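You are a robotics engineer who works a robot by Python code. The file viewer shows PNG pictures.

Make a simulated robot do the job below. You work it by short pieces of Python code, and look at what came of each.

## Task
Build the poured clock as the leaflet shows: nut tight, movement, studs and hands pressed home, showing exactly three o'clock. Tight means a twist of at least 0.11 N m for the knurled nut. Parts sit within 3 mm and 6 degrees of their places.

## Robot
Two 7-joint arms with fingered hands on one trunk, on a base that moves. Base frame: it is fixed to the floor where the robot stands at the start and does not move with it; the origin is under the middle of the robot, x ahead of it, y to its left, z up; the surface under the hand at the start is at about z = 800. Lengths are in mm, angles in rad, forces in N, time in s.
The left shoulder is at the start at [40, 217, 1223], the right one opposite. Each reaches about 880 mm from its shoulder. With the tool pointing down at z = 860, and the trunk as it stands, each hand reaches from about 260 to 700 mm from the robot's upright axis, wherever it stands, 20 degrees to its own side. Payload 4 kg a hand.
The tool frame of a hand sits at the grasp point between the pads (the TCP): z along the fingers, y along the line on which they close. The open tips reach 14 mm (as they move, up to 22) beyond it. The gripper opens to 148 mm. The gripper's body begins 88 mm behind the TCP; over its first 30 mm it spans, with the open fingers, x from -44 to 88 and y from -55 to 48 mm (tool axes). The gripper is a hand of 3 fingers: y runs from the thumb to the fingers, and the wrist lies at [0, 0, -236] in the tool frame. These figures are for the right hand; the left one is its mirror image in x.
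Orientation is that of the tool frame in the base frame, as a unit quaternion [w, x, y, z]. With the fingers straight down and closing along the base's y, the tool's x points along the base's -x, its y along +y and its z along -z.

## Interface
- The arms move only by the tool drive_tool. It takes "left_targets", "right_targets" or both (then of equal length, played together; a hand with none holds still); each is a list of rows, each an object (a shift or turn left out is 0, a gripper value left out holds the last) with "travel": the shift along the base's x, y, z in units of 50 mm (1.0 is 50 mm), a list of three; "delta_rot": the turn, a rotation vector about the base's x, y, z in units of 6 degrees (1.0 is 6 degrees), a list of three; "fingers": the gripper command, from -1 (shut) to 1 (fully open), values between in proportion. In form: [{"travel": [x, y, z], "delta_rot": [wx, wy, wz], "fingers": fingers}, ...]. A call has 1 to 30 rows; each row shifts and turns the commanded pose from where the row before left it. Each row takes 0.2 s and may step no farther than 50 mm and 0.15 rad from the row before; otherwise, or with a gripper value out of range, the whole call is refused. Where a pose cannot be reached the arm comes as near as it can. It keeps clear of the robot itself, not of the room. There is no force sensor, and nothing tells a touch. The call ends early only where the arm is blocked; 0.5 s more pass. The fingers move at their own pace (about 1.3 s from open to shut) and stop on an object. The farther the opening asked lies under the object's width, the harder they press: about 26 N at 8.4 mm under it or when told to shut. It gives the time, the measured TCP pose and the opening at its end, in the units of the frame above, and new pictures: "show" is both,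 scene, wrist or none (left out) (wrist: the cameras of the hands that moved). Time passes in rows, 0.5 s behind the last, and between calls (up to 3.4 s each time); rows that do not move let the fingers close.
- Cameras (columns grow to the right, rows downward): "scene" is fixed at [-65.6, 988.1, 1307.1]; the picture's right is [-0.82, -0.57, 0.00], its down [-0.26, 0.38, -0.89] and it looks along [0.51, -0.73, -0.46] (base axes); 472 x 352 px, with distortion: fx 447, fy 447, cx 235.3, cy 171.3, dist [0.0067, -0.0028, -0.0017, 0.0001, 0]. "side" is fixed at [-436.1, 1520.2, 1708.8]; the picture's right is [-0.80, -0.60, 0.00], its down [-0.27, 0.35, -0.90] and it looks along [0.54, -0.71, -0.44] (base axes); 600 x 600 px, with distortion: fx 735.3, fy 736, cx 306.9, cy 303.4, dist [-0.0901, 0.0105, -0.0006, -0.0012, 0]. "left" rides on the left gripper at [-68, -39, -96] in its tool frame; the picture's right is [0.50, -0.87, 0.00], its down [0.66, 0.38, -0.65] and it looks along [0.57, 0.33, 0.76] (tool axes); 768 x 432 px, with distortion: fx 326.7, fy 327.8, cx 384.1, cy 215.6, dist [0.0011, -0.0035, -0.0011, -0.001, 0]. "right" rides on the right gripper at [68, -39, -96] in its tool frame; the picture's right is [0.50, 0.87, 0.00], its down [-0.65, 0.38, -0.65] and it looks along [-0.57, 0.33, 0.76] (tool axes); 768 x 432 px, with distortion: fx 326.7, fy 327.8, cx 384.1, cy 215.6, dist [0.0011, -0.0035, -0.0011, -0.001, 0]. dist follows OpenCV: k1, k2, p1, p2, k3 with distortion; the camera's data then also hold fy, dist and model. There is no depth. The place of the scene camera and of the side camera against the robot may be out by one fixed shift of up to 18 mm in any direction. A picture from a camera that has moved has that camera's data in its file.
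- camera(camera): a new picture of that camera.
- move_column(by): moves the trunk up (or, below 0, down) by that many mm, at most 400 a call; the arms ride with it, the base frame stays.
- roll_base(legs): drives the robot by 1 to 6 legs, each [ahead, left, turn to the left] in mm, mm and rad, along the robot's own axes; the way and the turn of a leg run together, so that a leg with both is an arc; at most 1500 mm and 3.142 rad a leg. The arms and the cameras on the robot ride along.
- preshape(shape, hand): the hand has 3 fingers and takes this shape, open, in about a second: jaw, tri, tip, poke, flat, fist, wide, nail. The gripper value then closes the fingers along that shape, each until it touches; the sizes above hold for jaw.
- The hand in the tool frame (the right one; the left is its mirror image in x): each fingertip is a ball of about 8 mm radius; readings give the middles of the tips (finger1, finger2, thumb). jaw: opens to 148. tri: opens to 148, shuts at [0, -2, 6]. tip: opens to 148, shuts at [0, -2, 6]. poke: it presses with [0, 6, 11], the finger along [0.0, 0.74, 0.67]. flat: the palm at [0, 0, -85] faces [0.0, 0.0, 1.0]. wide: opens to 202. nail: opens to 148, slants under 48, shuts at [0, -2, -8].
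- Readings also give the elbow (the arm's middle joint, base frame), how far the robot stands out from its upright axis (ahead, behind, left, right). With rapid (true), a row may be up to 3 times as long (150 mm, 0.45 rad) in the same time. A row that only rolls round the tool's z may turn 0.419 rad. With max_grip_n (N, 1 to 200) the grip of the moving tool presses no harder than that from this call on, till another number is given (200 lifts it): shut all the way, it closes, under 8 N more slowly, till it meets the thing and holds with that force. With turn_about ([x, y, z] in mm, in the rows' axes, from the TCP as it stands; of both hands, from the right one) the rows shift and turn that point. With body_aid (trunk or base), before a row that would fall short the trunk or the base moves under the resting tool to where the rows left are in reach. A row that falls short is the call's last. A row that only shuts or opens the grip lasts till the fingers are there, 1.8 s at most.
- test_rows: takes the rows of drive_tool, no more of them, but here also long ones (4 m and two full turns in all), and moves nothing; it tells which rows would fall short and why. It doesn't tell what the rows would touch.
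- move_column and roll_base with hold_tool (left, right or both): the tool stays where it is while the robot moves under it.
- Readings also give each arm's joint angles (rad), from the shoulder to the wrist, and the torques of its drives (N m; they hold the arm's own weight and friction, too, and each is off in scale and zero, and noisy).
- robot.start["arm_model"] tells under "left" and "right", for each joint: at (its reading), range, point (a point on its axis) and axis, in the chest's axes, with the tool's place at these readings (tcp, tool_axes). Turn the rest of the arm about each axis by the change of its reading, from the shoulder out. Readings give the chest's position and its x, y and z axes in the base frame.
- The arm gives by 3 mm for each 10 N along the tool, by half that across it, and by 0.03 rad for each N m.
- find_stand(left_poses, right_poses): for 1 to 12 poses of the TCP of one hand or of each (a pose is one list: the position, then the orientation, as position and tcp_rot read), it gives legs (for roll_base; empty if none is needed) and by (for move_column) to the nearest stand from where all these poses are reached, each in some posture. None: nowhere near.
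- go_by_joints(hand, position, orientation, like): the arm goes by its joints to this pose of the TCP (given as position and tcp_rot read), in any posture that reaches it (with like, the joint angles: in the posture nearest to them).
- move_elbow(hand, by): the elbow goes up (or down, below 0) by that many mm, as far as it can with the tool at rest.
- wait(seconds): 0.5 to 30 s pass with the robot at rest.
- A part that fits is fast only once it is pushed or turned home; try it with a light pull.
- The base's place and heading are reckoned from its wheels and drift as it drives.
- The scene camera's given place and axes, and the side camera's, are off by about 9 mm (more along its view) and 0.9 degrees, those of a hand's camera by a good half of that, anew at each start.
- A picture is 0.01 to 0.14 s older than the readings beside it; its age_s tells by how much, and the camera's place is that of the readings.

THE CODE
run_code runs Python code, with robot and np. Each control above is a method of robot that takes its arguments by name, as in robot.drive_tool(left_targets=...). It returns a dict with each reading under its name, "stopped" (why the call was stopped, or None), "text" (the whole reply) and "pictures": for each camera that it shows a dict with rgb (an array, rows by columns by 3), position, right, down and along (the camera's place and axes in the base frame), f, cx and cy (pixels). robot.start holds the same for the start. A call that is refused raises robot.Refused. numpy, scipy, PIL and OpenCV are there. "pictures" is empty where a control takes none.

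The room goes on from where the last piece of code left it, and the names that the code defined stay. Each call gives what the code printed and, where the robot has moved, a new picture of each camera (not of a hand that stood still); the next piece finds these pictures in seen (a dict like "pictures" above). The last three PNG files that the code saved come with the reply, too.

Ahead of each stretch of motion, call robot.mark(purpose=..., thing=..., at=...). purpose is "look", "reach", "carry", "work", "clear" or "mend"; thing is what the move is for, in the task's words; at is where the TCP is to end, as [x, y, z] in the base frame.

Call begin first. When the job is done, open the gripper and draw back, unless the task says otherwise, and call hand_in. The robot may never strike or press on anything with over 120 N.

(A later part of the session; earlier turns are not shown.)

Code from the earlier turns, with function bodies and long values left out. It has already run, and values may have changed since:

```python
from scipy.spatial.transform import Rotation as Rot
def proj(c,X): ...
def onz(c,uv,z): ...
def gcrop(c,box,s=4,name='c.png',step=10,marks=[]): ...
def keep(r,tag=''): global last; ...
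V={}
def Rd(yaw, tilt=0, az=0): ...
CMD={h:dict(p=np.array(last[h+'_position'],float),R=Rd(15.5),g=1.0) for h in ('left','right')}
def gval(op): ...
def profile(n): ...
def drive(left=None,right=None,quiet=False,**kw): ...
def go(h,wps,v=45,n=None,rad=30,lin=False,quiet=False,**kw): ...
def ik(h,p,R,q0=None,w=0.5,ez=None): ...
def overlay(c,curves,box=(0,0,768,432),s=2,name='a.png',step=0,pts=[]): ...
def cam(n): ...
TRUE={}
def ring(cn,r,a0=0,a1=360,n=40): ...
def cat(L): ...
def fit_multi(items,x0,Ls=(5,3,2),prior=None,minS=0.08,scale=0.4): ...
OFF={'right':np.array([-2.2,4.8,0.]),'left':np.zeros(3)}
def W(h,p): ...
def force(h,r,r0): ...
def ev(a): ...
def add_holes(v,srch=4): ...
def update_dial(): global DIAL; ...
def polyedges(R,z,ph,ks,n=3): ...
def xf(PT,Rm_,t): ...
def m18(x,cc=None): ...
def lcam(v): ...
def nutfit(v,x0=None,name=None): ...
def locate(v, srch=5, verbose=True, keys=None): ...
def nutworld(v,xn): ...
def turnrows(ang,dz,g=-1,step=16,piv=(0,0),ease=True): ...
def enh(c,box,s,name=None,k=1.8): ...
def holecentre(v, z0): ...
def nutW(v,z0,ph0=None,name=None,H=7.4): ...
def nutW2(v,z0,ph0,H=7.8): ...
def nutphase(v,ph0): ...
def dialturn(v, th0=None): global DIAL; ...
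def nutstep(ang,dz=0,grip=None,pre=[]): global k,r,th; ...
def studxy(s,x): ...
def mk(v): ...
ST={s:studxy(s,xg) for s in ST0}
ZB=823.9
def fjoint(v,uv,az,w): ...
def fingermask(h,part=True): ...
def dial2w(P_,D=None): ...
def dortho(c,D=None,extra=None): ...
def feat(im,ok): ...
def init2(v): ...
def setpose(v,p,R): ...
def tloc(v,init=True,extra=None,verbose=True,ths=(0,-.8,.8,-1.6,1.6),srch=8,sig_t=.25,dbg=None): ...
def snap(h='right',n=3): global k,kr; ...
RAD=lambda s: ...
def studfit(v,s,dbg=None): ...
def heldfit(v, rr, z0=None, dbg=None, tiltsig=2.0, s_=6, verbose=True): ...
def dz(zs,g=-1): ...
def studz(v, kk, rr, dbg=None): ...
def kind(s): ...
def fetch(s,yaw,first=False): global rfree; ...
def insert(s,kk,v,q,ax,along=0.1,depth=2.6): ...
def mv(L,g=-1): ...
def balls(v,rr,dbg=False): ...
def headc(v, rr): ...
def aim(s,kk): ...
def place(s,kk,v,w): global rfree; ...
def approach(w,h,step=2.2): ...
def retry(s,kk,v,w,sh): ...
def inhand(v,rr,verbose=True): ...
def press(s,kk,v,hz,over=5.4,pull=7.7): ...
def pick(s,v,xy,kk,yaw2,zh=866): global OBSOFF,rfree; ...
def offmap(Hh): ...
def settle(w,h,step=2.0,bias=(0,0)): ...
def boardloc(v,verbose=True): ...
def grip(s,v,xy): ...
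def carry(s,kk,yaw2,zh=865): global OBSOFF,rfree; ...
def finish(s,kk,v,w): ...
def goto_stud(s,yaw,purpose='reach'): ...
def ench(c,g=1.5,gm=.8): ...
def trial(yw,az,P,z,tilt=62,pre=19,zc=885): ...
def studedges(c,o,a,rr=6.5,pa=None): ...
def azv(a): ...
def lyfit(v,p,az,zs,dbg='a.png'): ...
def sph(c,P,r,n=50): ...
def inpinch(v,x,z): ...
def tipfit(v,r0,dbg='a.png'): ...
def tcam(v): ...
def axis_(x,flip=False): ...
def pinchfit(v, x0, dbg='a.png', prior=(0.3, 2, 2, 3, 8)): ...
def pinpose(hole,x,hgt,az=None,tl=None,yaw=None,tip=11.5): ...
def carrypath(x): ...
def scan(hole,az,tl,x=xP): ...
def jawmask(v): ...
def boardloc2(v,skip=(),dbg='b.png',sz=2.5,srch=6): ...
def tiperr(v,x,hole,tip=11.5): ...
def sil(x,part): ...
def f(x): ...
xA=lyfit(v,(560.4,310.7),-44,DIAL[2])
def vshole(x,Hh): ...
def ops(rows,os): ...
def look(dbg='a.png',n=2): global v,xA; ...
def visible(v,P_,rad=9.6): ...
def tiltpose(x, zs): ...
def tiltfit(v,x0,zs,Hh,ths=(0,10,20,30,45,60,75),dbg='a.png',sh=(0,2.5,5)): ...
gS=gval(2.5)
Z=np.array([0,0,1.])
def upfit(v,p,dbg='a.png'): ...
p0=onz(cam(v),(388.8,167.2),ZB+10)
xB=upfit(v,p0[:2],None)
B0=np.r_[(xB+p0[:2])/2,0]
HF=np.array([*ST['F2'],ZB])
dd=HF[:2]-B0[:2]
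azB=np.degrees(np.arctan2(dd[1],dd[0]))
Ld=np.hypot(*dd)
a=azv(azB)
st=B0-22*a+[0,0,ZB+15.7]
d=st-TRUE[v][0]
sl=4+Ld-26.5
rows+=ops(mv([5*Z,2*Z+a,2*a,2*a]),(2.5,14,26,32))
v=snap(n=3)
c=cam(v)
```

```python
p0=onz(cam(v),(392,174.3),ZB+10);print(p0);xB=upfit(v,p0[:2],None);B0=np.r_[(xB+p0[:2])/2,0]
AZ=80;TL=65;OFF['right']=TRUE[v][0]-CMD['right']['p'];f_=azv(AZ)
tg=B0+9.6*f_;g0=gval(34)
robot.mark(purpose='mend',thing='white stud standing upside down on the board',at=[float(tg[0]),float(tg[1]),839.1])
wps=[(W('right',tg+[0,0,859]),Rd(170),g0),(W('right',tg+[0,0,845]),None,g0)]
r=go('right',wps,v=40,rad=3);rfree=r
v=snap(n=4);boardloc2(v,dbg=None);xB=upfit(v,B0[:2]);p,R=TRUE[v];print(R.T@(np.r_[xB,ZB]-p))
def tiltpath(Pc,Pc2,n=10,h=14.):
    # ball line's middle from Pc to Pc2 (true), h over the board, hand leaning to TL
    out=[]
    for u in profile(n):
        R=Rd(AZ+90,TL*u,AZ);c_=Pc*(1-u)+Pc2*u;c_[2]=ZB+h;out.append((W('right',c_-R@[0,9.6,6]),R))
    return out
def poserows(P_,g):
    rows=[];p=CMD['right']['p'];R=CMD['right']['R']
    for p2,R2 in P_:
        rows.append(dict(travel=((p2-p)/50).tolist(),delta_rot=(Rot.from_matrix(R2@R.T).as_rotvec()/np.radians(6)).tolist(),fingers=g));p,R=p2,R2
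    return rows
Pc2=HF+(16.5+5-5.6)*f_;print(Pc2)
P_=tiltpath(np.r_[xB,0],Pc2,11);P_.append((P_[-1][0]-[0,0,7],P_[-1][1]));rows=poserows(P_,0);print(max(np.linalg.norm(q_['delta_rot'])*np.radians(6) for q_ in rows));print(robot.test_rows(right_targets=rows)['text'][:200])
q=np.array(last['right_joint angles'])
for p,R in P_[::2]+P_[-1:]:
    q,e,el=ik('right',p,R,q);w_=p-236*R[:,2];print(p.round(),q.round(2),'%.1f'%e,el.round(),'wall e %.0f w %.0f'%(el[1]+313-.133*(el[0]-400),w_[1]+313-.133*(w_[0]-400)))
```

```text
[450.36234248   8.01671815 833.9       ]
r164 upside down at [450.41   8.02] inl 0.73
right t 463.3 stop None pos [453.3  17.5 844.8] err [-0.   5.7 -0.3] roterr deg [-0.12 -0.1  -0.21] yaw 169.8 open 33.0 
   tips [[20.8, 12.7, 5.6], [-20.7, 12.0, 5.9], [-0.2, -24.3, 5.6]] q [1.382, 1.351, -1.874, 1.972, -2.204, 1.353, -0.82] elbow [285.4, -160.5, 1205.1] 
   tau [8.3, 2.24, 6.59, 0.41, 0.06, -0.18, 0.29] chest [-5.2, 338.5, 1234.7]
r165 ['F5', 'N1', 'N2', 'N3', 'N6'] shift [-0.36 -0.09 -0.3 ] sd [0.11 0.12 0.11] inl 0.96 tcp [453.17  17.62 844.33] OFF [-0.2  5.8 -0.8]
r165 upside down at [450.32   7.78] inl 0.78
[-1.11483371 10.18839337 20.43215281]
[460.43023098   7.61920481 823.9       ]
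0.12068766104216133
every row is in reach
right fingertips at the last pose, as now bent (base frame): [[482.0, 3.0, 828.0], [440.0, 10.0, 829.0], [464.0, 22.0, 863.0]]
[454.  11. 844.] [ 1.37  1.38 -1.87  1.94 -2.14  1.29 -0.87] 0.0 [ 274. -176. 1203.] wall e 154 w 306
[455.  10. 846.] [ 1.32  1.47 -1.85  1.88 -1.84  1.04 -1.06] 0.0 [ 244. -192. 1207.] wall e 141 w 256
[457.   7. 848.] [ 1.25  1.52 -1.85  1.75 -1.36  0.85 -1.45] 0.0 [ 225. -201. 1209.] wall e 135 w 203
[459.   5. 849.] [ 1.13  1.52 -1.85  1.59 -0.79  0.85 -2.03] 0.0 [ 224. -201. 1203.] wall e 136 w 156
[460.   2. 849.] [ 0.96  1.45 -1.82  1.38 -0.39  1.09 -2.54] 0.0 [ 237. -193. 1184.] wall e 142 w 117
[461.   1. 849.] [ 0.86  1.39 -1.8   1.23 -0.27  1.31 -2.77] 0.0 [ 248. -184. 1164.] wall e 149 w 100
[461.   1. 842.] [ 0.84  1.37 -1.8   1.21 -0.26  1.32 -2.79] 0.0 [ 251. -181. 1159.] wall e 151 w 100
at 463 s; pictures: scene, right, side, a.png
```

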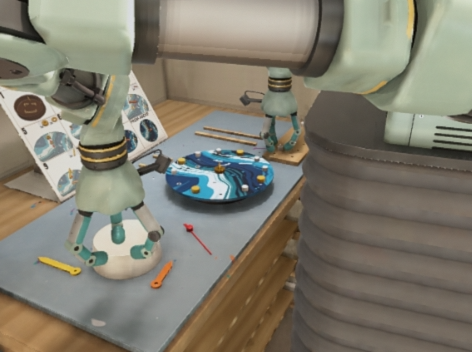

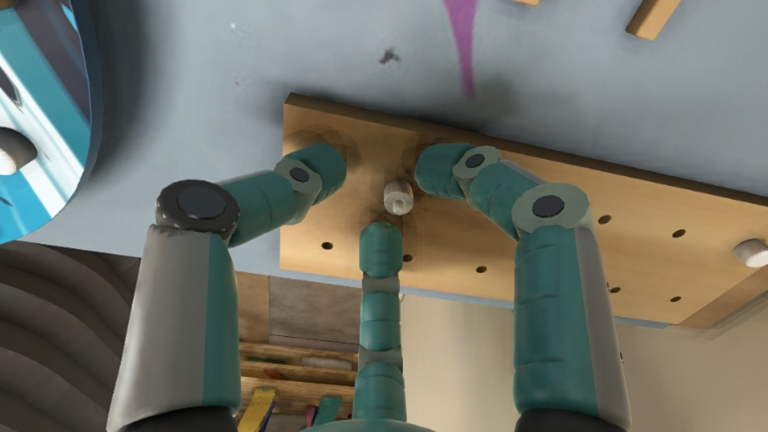

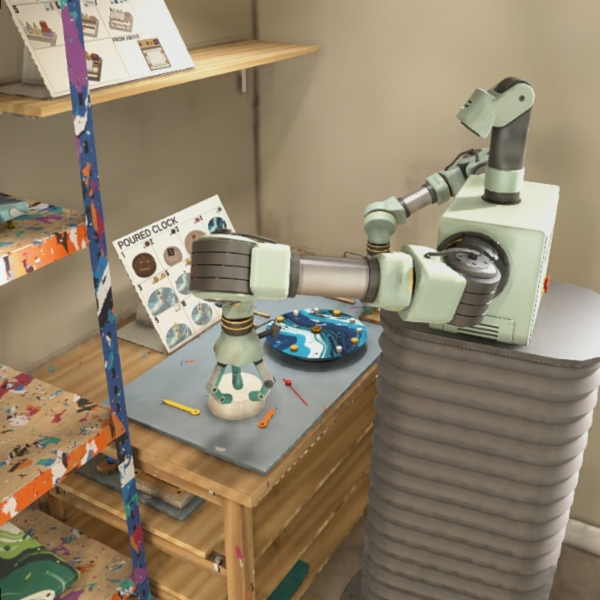

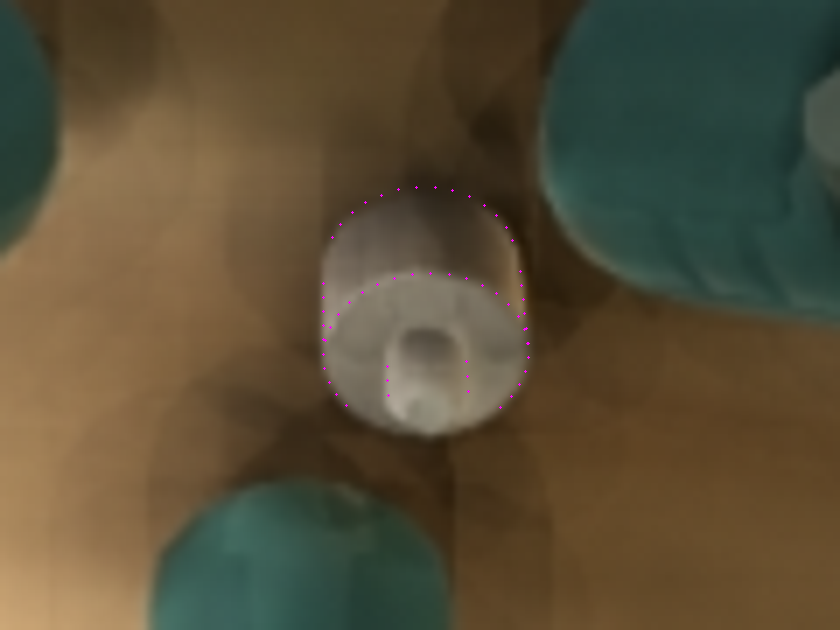

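```python
p,R=TRUE[v];OFF['right']=p-CMD['right']['p'];d=R@[-1.1,0,0];d[2]=ZB+15.1-p[2];gP=gval(17.3)
r=drive(right=ops(mv([(d[0]*.5,d[1]*.5,d[2]*.3),(d[0]*.5,d[1]*.5,d[2]*.45),(0,0,d[2]*.25),(0,0,0),(0,0,0),(0,0,0)]),(34,30,26,22,17.3,17.3)),max_grip_n=2)
v=snap(n=1);boardloc2(v,dbg=None,srch=2);p,R=TRUE[v];c=tcam(v)
xP,i=pinchfit(v,[0,9.6,10.1,0,-89.9],'b.png',prior=(.4,2,.5,.1,.1))
assert 7.6<xP[1]<11.6
robot.mark(purpose='mend',thing='white stud: lay it on its side',at=[*map(float,Pc2+[0,-7,15])])
Pc=p+R@[0,9.6,6];OFF['right']=.5*(OFF['right']+p-CMD['right']['p'])
P_=tiltpath(Pc,Pc2,11);P_=[(CMD['right']['p']+[0,0,2.5],CMD['right']['R'])]+P_
r=drive(right=poserows(P_,gP));rfree=r
v=snap(n=1);boardloc2(v,dbg='c.png');p,R=TRUE[v];cb=p+R@[0,9.6,6];print('ball line',(cb-[0,0,ZB]).round(2),'want',Pc2.round(1))
xP2,i=pinchfit(v,xP,'a.png',prior=(.4,2,2,.1,8))
dzz=ZB+9.0-cb[2];assert -10<dzz<1
if i['inl']>.5 and 5.5<xP2[1]<14:
    r=drive(right=dz([dzz*.45,dzz*.4,dzz*.15],gP));print('F',force('right',r,rfree))
```

```text
right t 466.1 stop None pos [453.2  16.3 839.8] err [ 0.9  4.3 -0. ] roterr deg [-0.12 -0.1  -0.21] yaw 169.8 open 16.9 
   tips [[14.9, 8.2, 5.6], [-15.2, 7.6, 5.4], [-0.6, -15.8, 6.2]] q [1.37, 1.347, -1.876, 1.97, -2.21, 1.339, -0.808] elbow [282.4, -162.6, 1202.6] 
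   tau [8.7, 2.17, 6.14, 0.33, 0.07, -0.08, 0.25] chest [-5.3, 338.5, 1234.7]
r166 ['F4', 'F5', 'N1', 'N2', 'N5', 'N6'] shift [-0.81  0.57 -0.4 ] sd [0.09 0.12 0.09] inl 0.93 tcp [451.56  17.96 839.61] OFF [-0.7  6.  -0.2]
r166 in pinch [  1.29   9.53  10.23  -0.   -89.91] inl 0.69 n 29 med 0.13 sd [0.38 0.23 0.49 0.1  0.1 ]
right t 469.6 stop None pos [461.    6.6 849.8] err [0.4 6.2 0.2] roterr deg [-0.43 -0.05 -0.12] yaw 170.0 open 17.8 
   tips [[14.9, 8.2, 5.6], [-15.2, 7.6, 5.4], [-0.6, -15.8, 6.2]] q [0.892, 1.401, -1.833, 1.279, -0.25, 1.272, -2.766] elbow [246.9, -177.3, 1169.2] 
   tau [6.68, 10.98, 4.85, -1.07, 0.54, 0.48, 0.29] chest [-5.6, 338.0, 1234.7]
r167 ['F2'] shift [-1.01  0.75 -0.7 ] sd [1.06 1.18 1.78] inl 1.00 tcp [458.77   7.67 849.06] OFF [-1.8  7.3 -0.6]
ball line [459.01   8.96  13.92] want [460.4   7.6 823.9]
r167 in pinch [  8.82   5.22   6.48   0.   -80.74] inl 0.72 n 18 med 0.51 sd [1.24 0.85 1.79 0.1  1.63]
at 470 s; pictures: scene, right, side, b.png, c.png, a.png
```

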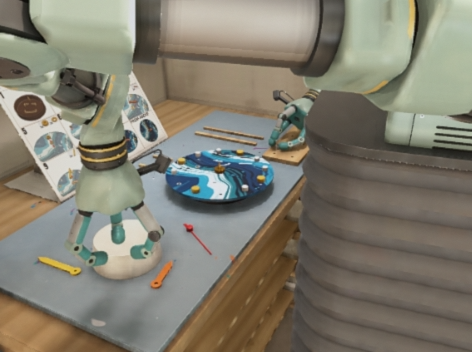

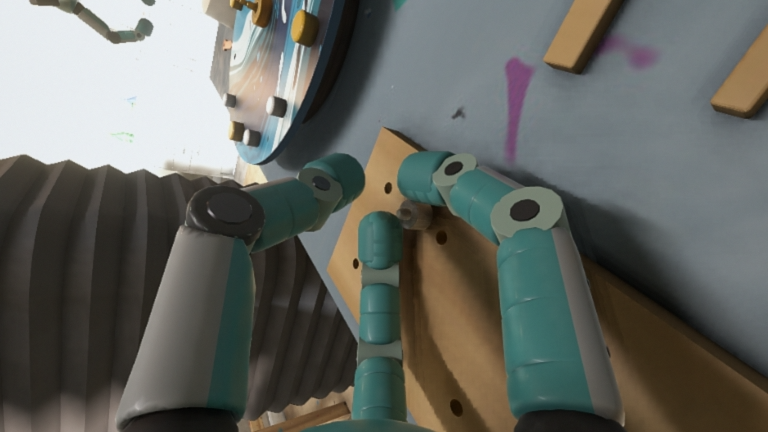

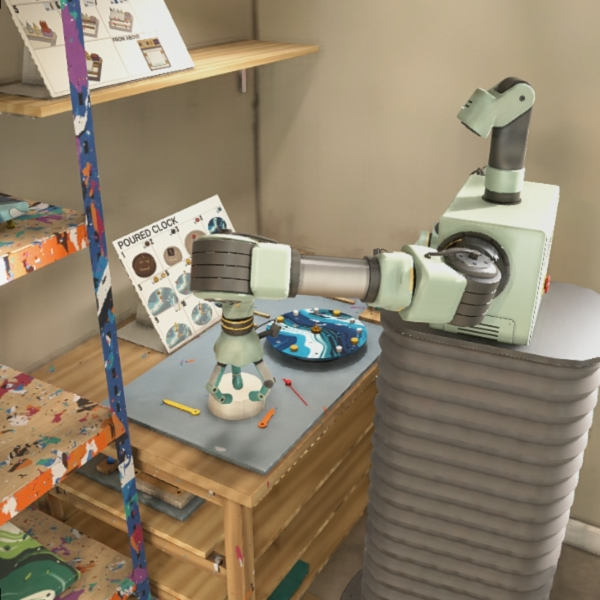

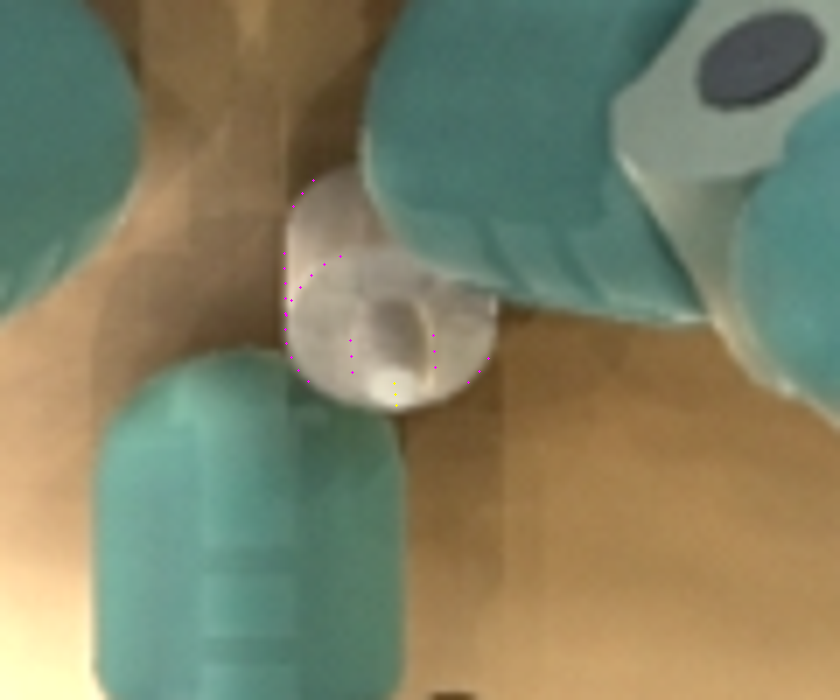

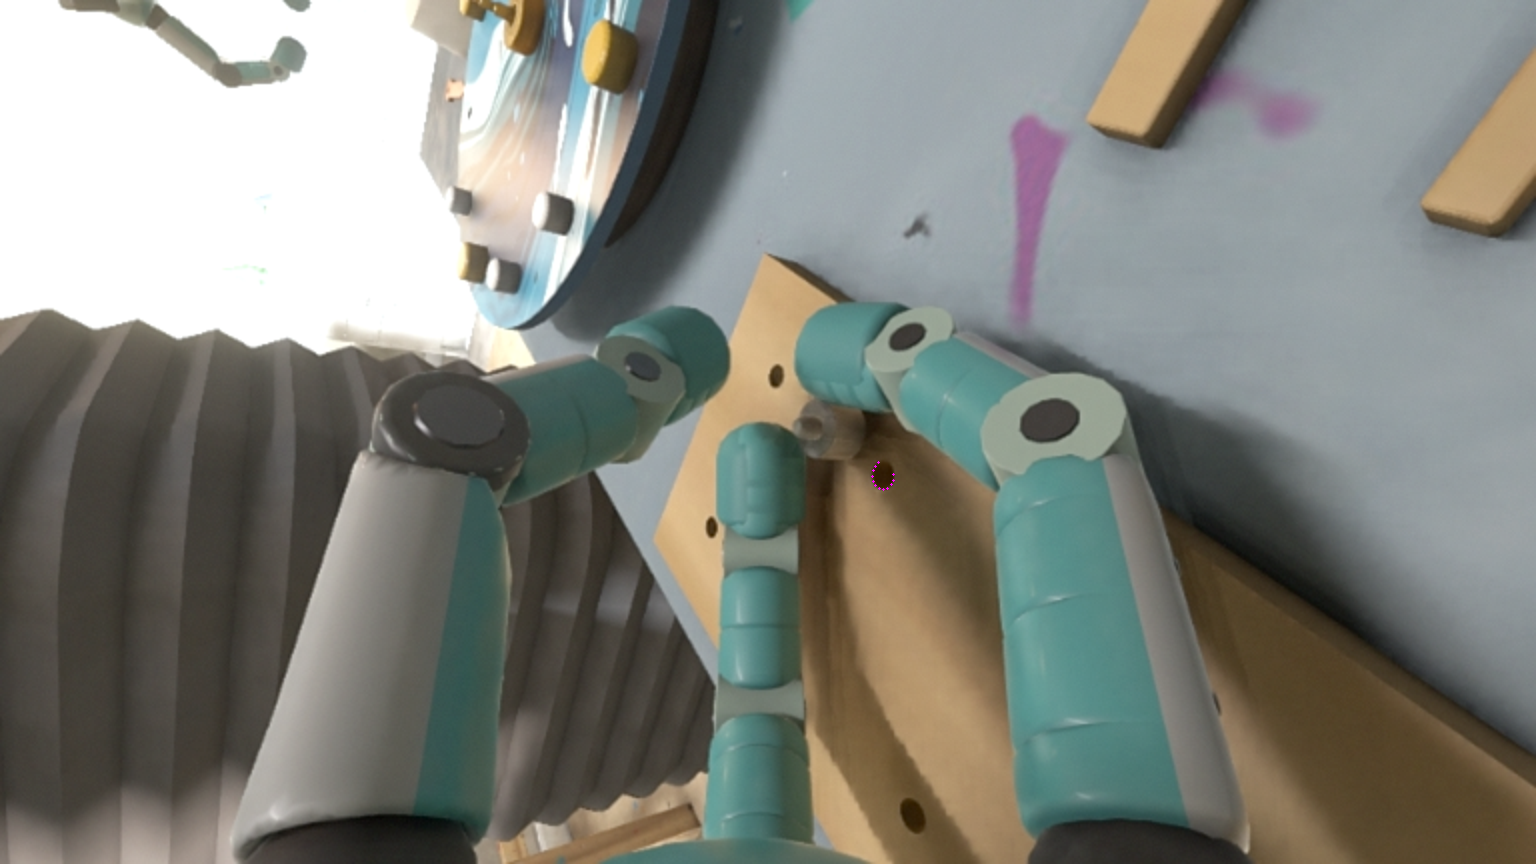

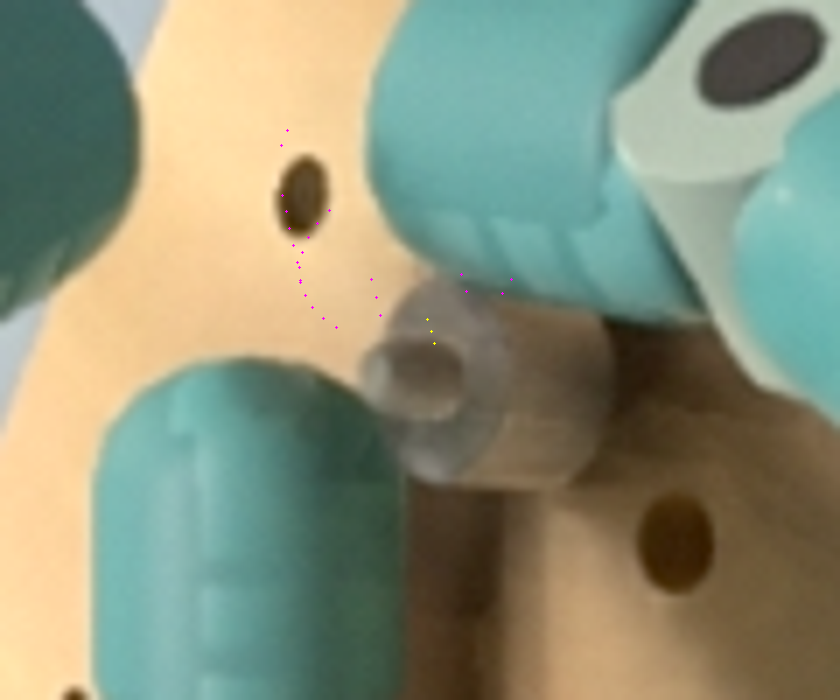

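```python
def holeloc(v,names,sz=3,dbg='b.png',init=True):
    if init: init2(v)
    c=cam(v);a_,b_=cat([ring((*ST[s_],ZB),3.0,0,360,20) for s_ in names])
    x,i=fit_multi([(c,lambda x:(a_+x,b_))],[.7,-.5,.5],Ls=(5,3,2,1.5),prior=[4,4,sz],minS=.04)
    p,R=TRUE[v];setpose(v,p-x,R);print(v,names,'shift',(-x).round(2),'sd',i['sd'].round(2),'inl %.2f'%i['inl'],'tcp',TRUE[v][0].round(2),'OFF',(TRUE[v][0]-CMD['right']['p']).round(1))
    if dbg: overlay(ench(c,1.3),[i['cur'][0][0]],(300,150,500,430),4,dbg)
def upfit(v,p,dbg='a.png'):
    c=cam(v);best=None;pa=100
    ok=visible(v,studedges(c,[p[0],p[1],ZB+10],[0,0,1.],pa=pa)[0])
    for d in ((0,0),(1,0),(-1,0),(0,1),(0,-1)):
        x,i=fit_multi([(c,lambda x:tuple(q[ok] for q in studedges(c,[x[0],x[1],ZB+10],[0,0,1.],pa=pa)))],[p[0]+d[0],p[1]+d[1]],Ls=(4,2,1.5),prior=[6,6],minS=.03)
        if best is None or i['inl']*i['n']>best[1]['inl']*best[1]['n']: best=(x,i)
    x,i=best;u=proj(c,np.array([x[0],x[1],ZB+6.5]))[0].astype(int);print(v,'upside down at',x.round(2),'inl %.2f'%i['inl'])
    overlay(ench(c,2),[i['cur'][0][0]],(u[0]-60,u[1]-45,u[0]+60,u[1]+45),7,dbg);return x
v=snap(n=5);holeloc(v,['F1','F2','F3','N1'])
p0=onz(cam(v),(408.5,214),ZB+10);print(p0);xB=upfit(v,p0[:2]);p,R=TRUE[v];cb=p+R@[0,7.8,6];print('ball line',cb.round(2),'stud ahead %.2f left %.2f'%((xB-cb[:2])@f_[:2],(xB-cb[:2])@azv(AZ+90)[:2]))
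```

```text
r168 ['F1', 'F2', 'F3', 'N1'] shift [-0.61  0.07  0.11] sd [0.19 0.27 0.3 ] inl 0.95 tcp [459.17   7.   849.87] OFF [-1.4  6.6  0.2]
[458.25127515   5.81647077 833.9       ]
r168 upside down at [457.66   6.62] inl 0.82
ball line [459.54   9.04 840.25] stud ahead -2.71 left 1.43
at 470 s; pictures: b.png, a.png
```

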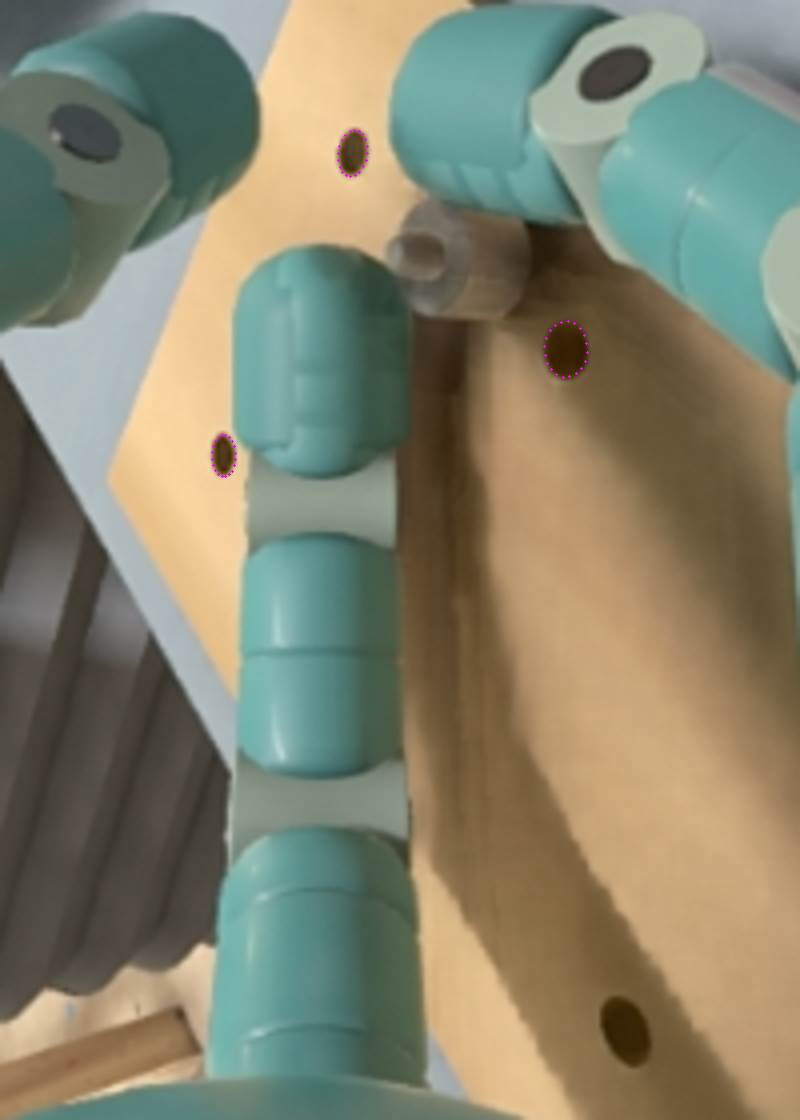

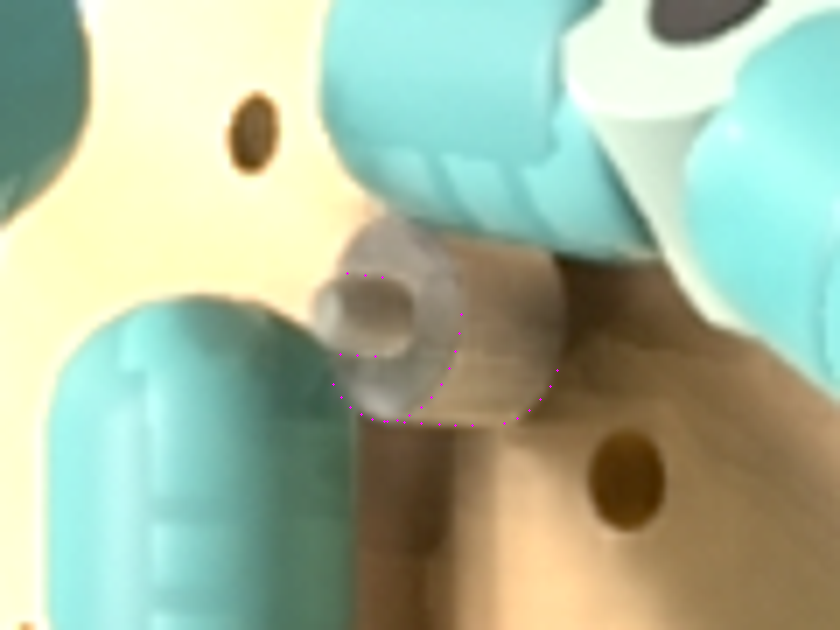

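```python
rfree=last;l_=azv(AZ+90);d=-2.6*f_+1.4*l_;g0=gval(22)
robot.mark(purpose='mend',thing='white stud standing upside down on the board',at=[*map(float,TRUE[v][0]+d-6*Z)])
r=drive(right=mv([d*.4,d*.6-1*Z,-2.2*Z,-1.8*Z,-.8*Z],g0));print('F',force('right',r,rfree))
v=snap(n=3);holeloc(v,['F1','F2','F3','N1'],dbg=None);xB=upfit(v,xB);p,R=TRUE[v]
def balline(v,y=7.8):
    p,R=TRUE[v];cb=p+R@[0,y,6];t=p+V[v]['tips'][:2]@R.T;print('ball line',(cb-[0,0,ZB]).round(2),'tips now up',(t[:,2]-ZB).round(1),'stud ahead %.2f left %.2f'%((xB-cb[:2])@f_[:2],(xB-cb[:2])@l_[:2]));return cb
cb=balline(v)
```

```text
right t 471.1 stop None pos [459.    2.8 844.1] err [0.2 4.8 0.3] roterr deg [-0.48  0.09  0.11] yaw 170.1 open 21.6 
   tips [[17.1, 8.6, 5.6], [-17.4, 8.4, 6.3], [0.1, -20.0, 5.5]] q [0.876, 1.389, -1.833, 1.255, -0.246, 1.29, -2.787] elbow [249.4, -175.9, 1168.2] 
   tau [6.07, 10.5, 3.78, -1.37, 0.19, 0.17, 0.24] chest [-6.7, 337.0, 1233.9]
F [-0.7 -0.2 -2. ]
r169 ['F1', 'F2', 'F3', 'N1'] shift [-1.19  0.94  0.09] sd [0.13 0.19 0.21] inl 0.81 tcp [458.21   3.85 844.51] OFF [-0.6  5.8  0.7]
r169 upside down at [457.83   6.6 ] inl 0.84
ball line [458.56   5.89  10.99] tips now up [10.4 10.3] stud ahead 0.57 left 0.84
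at 471 s; pictures: scene, right, side, a.png
```

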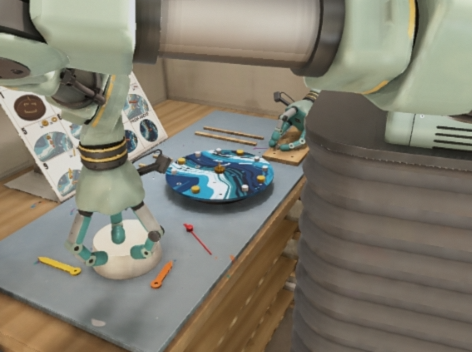

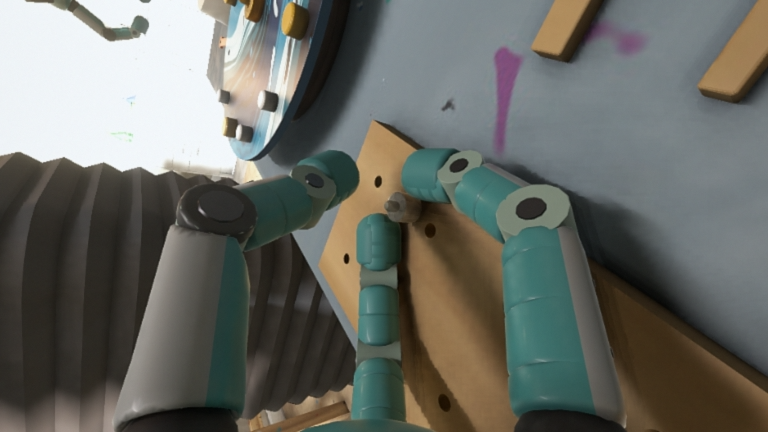

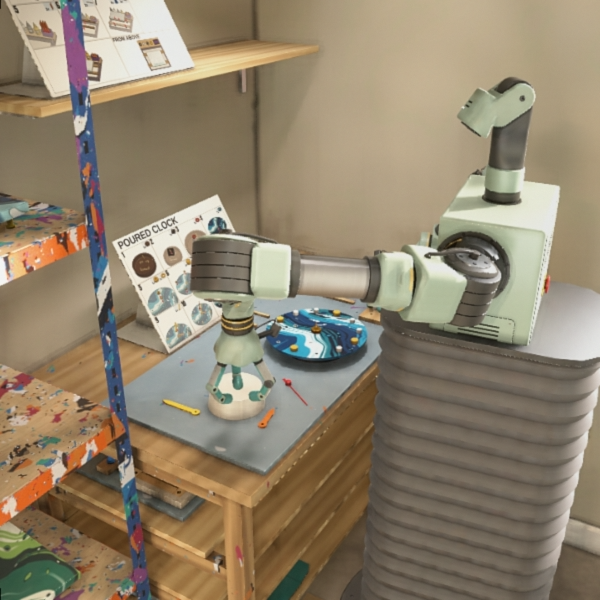

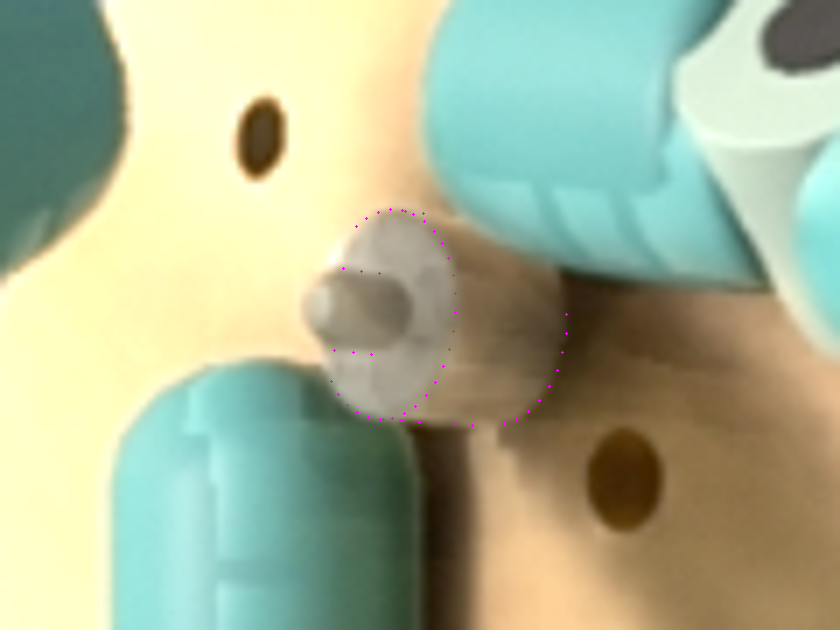

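```python
HF=np.array([*ST['F1'],ZB]);gP=gval(15.4);OFF1=TRUE[v][0]-CMD['right']['p']-[0,0,.4];OFF2=np.array([-.7,6.,-.2]);cpt=np.array([0,9.6,6])
d=1.1*f_+.8*l_-.5*Z
P_=[(CMD['right']['p']+d*.7,CMD['right']['R']),(CMD['right']['p']+d,CMD['right']['R']),(CMD['right']['p']+d,CMD['right']['R'])]
C1=P_[-1][0]+OFF1+CMD['right']['R']@cpt;C2=HF-11.3*f_;print(C1-[0,0,ZB])
us=np.cumsum([.09,.13,.13,.13,.13,.13,.13,.13]);hs=[11.0,12.3,12.6,12.6,12.4,12,11.4,10.4]
for u,h in zip(us,hs):
    R=Rd(AZ+90,TL*(1-u),AZ);c_=C1*(1-u)+C2*u;c_[2]=ZB+h;P_.append((c_-R@cpt-(OFF1*(1-u)+OFF2*u),R))
P_.append((P_[-1][0]-1.4*Z,P_[-1][1]));P_.append(P_[-1]);P_.append(P_[-1])
rows=poserows(P_,gP);rows[0]['fingers']=gval(22);rows[1]['fingers']=gval(18.8);rows[-1]['fingers']=gval(27)
print(max(np.linalg.norm(q_['delta_rot'])*np.radians(6) for q_ in rows))
robot.mark(purpose='mend',thing='white stud: lay it on its side',at=[*map(float,P_[-1][0]+OFF2)])
r=drive(right=rows,max_grip_n=2)
v=snap(n=3);boardloc2(v,dbg=None);c=cam(v);gcrop(ench(c,1.3),(290,110,490,250),6,'b.png',20);pass
```

```text
[457.85171529   6.43328739   8.47842243]
0.14748032179352102
right t 475.0 stop None pos [451.7  35.6 838.7] err [-0.6  6.8 -0.4] roterr deg [ 0.09 -0.24  0.02] yaw 170.0 open 25.6 
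   tips [[18.0, 10.7, 6.0], [-19.2, 11.1, 5.8], [-0.6, -22.4, 5.8]] q [1.454, 1.309, -1.97, 1.998, -2.208, 1.326, -0.744] elbow [298.0, -152.2, 1203.1] 
   tau [8.6, 1.28, 6.13, 0.62, 0.06, -0.15, 0.23] chest [-5.7, 337.5, 1230.0]
r170 ['F1', 'F4', 'F5', 'N2', 'N5', 'N6'] shift [-0.11 -0.05  0.07] sd [0.08 0.13 0.1 ] inl 0.96 tcp [451.04  36.38 839.18] OFF [-1.3  7.6  0.1]
at 475 s; pictures: scene, right, side, b.png
```

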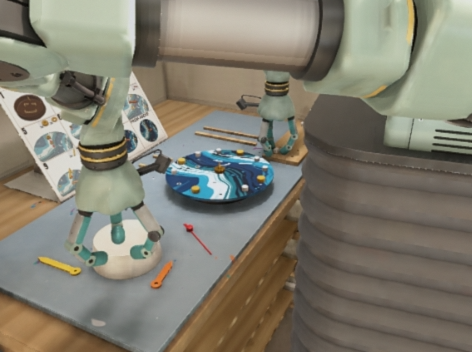

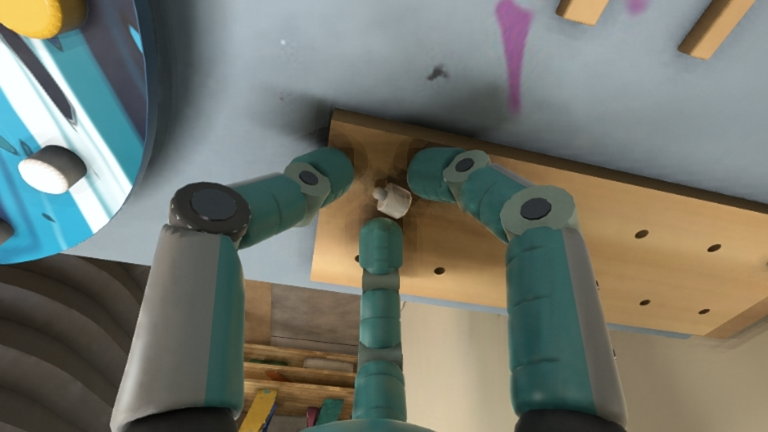

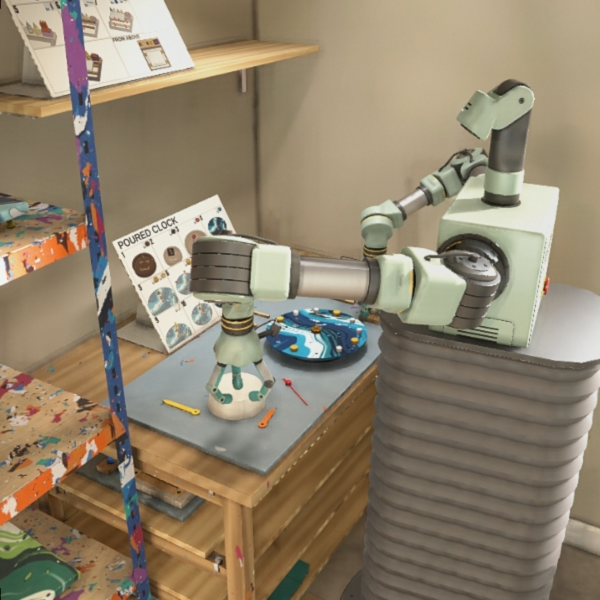

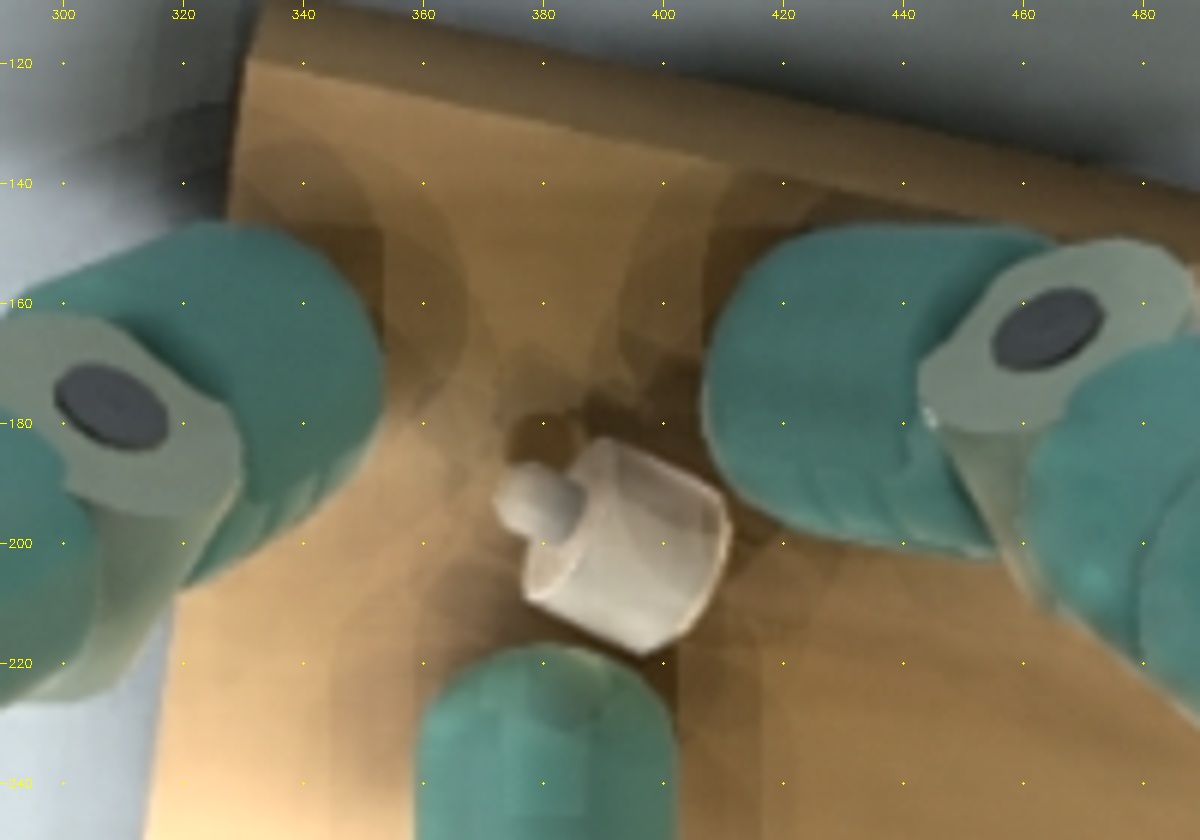

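```python
def lookB(dbg='a.png',n=3):
    global v,xA
    v=snap(n=n);boardloc2(v,dbg=None,srch=2,skip=('F1',));xA=lyfit(v,xA[:2],xA[2],ZB,dbg);vshole(xA,HF);p,R=TRUE[v];a=azv(xA[2]);d=p[:2]-xA[:2]
    print('tcp',p.round(2),'ahead of head %.2f left %.2f up %.2f'%(d@a[:2],d@[-a[1],a[0]],p[2]-ZB),'F',force('right',last,rfree))
xA=np.array([449.5,28.5,80.]);lookB(n=4);c=cam(v)
overlay(ench(c,1.8),[proj(c,ring(HF,3.)[0])],(350,160,420,225),10,'b.png');pass
```

```text
r171 ['F4', 'F5', 'N2', 'N5', 'N6'] shift [-0.06 -0.04  0.06] sd [0.11 0.19 0.13] inl 0.99 tcp [451.1   36.39 839.17] OFF [-1.2  7.6  0.1]
r171 lying head centre [450.17  29.33  78.51] inl 0.88 n 59 med 0.31
hole ahead 7.34 left -0.29
tcp [451.1   36.39 839.17] ahead of head 7.10 left 0.50 up 15.27 F [ 3.   5.  -1.3]
at 475 s; pictures: a.png, b.png
```

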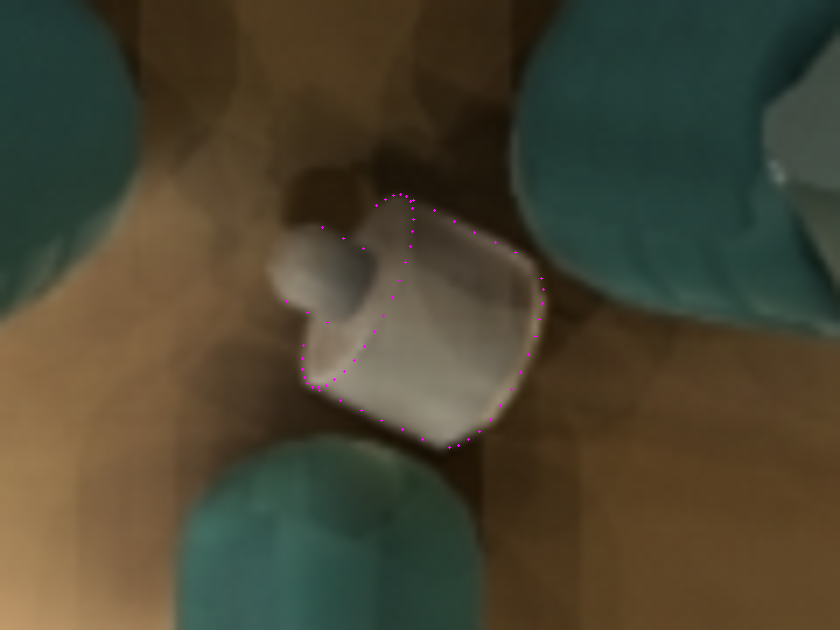

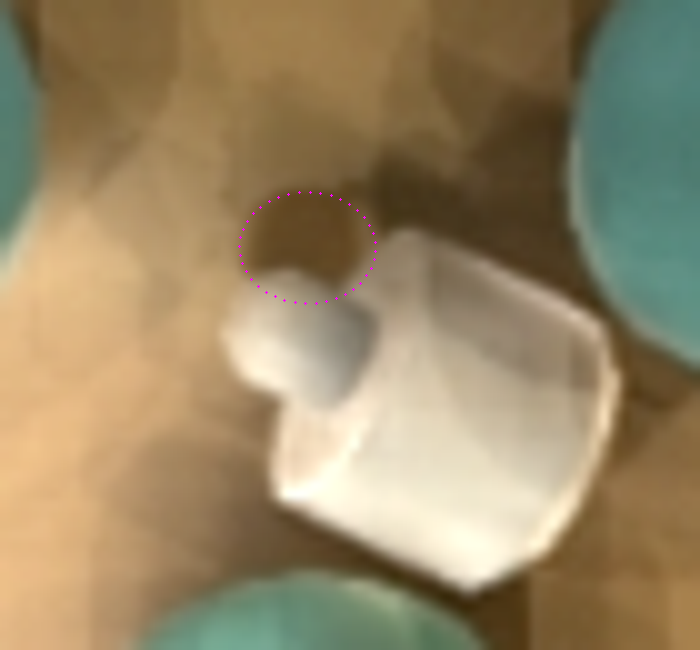

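```python
a=azv(78.7);l=azv(168.7);g0=CMD['right']['g']
robot.mark(purpose='mend',thing='white stud: slide it in line with its board hole',at=[*map(float,TRUE[v][0]-17.4*a)])
r=drive(right=mv([-3*a-.5*l+.6*Z,-5*a-.5*l,-3.5*a,-2.2*a,-1.6*a],g0));rfree=r;xA[:2]-=3.9*a[:2];lookB()
a2=azv(xA[2]);dd=HF[:2]-xA[:2];ah=dd@a2[:2];lf=dd@[-a2[1],a2[0]]
if abs(lf)<1.2 and 9<ah<12.8:
    s_=13.3-ah;r=drive(right=mv([-.5*s_*a2,-.5*s_*a2],g0));xA[:2]-=s_*a2[:2];lookB()
```

```text
right t 476.2 stop None pos [450.1  20.2 840.7] err [-0.2  6.6  1. ] roterr deg [ 0.22 -0.13  0.02] yaw 170.0 open 26.1 
   tips [[18.0, 10.7, 6.0], [-19.2, 11.1, 5.8], [-0.6, -22.4, 5.8]] q [1.456, 1.346, -1.969, 1.988, -2.196, 1.325, -0.792] elbow [288.0, -160.5, 1204.5] 
   tau [8.41, 1.24, 6.1, 0.5, 0.01, -0.05, 0.25] chest [-5.7, 337.4, 1230.0]
r172 ['F4', 'F5', 'N1', 'N2', 'N5', 'N6'] shift [-0.13 -0.15 -0.11] sd [0.08 0.11 0.09] inl 0.97 tcp [449.83  21.06 840.78] OFF [-0.5  7.5  1.1]
r172 lying head centre [449.47  24.92  77.99] inl 0.88 n 59 med 0.33
hole ahead 11.80 left 0.00
tcp [449.83  21.06 840.78] ahead of head -3.70 left -1.16 up 16.88 F [0. 0. 0.]
right t 476.9 stop None pos [449.4  19.8 839.4] err [-0.6  7.7 -0.3] roterr deg [ 0.1  -0.12  0.02] yaw 170.0 open 26.1 
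   tips [[18.0, 10.7, 6.0], [-19.2, 11.1, 5.8], [-0.6, -22.4, 5.8]] q [1.454, 1.349, -1.969, 1.986, -2.196, 1.321, -0.794] elbow [287.2, -159.0, 1203.7] 
   tau [8.17, 1.31, 5.96, 0.6, -0.02, -0.17, 0.26] chest [-5.7, 337.4, 1230.0]
r173 ['F4', 'F5', 'N1', 'N2', 'N5', 'N6'] shift [-0.06 -0.25 -0.78] sd [0.08 0.1  0.09] inl 0.99 tcp [448.82  19.46 839.49] OFF [-1.2  7.3 -0.2]
r173 lying head centre [448.77  22.93  80.22] inl 0.81 n 59 med 0.21
hole ahead 13.87 left -0.80
tcp [448.82  19.46 839.49] ahead of head -3.41 left -0.64 up 15.59 F [ 0.4  0.4 -1.2]
at 477 s; pictures: scene, right, side, a.png
```

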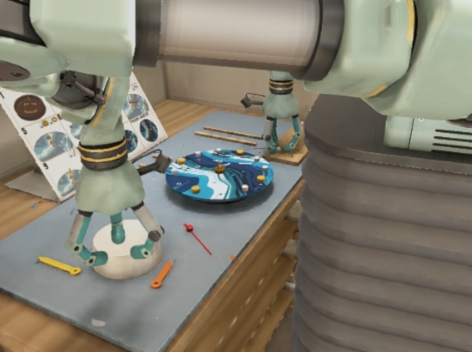

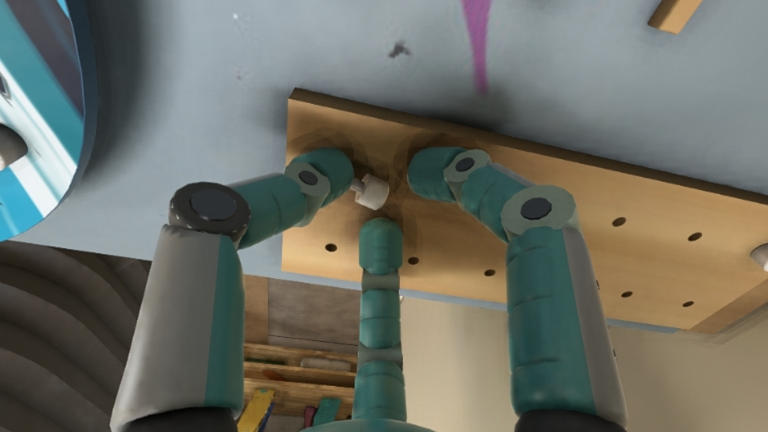

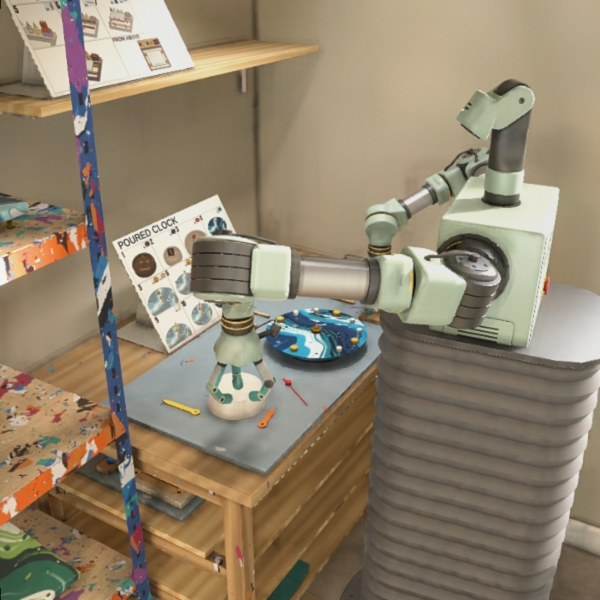

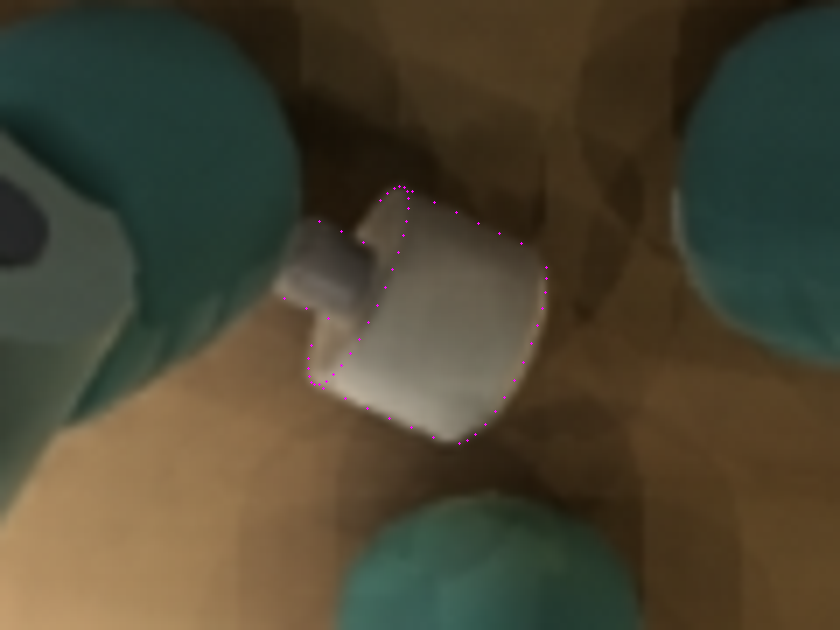

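```python
a=azv(78);l=azv(168);S0=np.array([448.85,22.93,0]);tgt=S0+6.8*a+[0,0,ZB+27.8];d=tgt-TRUE[v][0];print(d)
robot.mark(purpose='mend',thing='white stud: roll it up into its board hole',at=[*map(float,tgt+14.5*a-7*Z)])
r=drive(right=ops(mv([(d[0]*u,d[1]*u,d[2]*w) for u,w in ((.2,.15),(.3,.35),(.3,.35),(.2,.15),(0,0),(0,0),(0,0))]),(26,26,21,16,11,6.5,2.5)),max_grip_n=4);rfree=r
v=snap(n=3);boardloc2(v,dbg=None,srch=2,skip=('F1',));e=tgt-TRUE[v][0];e[2]=ZB+23.3-TRUE[v][0][2];print(e)
assert np.hypot(*e[:2])<2.5
rows=mv([(e[0],e[1],e[2]*.25),(0,0,e[2]*.45),(0,0,e[2]*.3),0*Z,3*a+.2*Z,4.5*a-.3*Z,4.5*a-1.2*Z,2.7*a-1.2*Z,0*Z,0*Z],gS)
rows+=ops(mv([3*Z,4*Z,4.5*Z-1*a,-3*a,-3*a]),(2.5,2.5,15,30,36))
r=drive(right=rows)
v=snap(n=3);boardloc2(v,dbg=None,srch=2,skip=('F1',));xT=tiltfit(v,[*(S0+5*a)[:2],78,0,0],ZB,HF,ths=(0,43,60,75,90),sh=(0,2,6,12))
```

```text
[ 1.44264702 10.12189157 12.21186695]
right t 480.8 stop None pos [451.5  28.7 851.9] err [ 0.1  6.5 -0. ] roterr deg [ 0.1  -0.12  0.02] yaw 170.0 open 0.0 
   tips [[5.5, 4.3, 5.9], [-7.4, 3.7, 5.5], [-0.2, -7.7, 7.0]] q [1.478, 1.342, -1.955, 2.012, -2.199, 1.368, -0.789] elbow [289.4, -161.2, 1211.6] 
   tau [8.72, 0.38, 6.11, 0.42, 0.05, -0.07, 0.26] chest [-5.7, 337.4, 1230.0]
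r174 ['F2', 'F3', 'F4', 'F5', 'N4', 'N5', 'N6'] shift [-0.68 -0.63 -0.16] sd [0.09 0.17 0.15] inl 0.96 tcp [449.96  28.39 852.01] OFF [-1.5  6.1  0.1]
[ 0.30304682  1.19291519 -4.81447344]
right t 484.2 stop None pos [453.4  37.8 857.4] err [0.1 6.8 1.3] roterr deg [ 0.22 -0.13  0.02] yaw 170.0 open 34.9 
   tips [[22.3, 13.1, 5.6], [-21.8, 12.9, 6.1], [0.3, -25.3, 5.6]] q [1.478, 1.323, -1.939, 2.021, -2.203, 1.389, -0.77] elbow [294.5, -156.1, 1206.3] 
   tau [9.24, 0.67, 6.35, 0.39, 0.05, -0.05, 0.24] chest [-5.7, 337.4, 1230.0]
r175 ['F5', 'N2', 'N6'] shift [-0.85 -0.2  -0.93] sd [0.15 0.23 0.19] inl 1.00 tcp [452.27  38.32 856.84] OFF [-1.1  7.4  0.7]
r175 pivot [449.5  26.5  80.6  48.1   0. ] hole ahead 10.2 left -0.8 inl 0.98 n 44
at 484 s; pictures: scene, right, side, a.png
```

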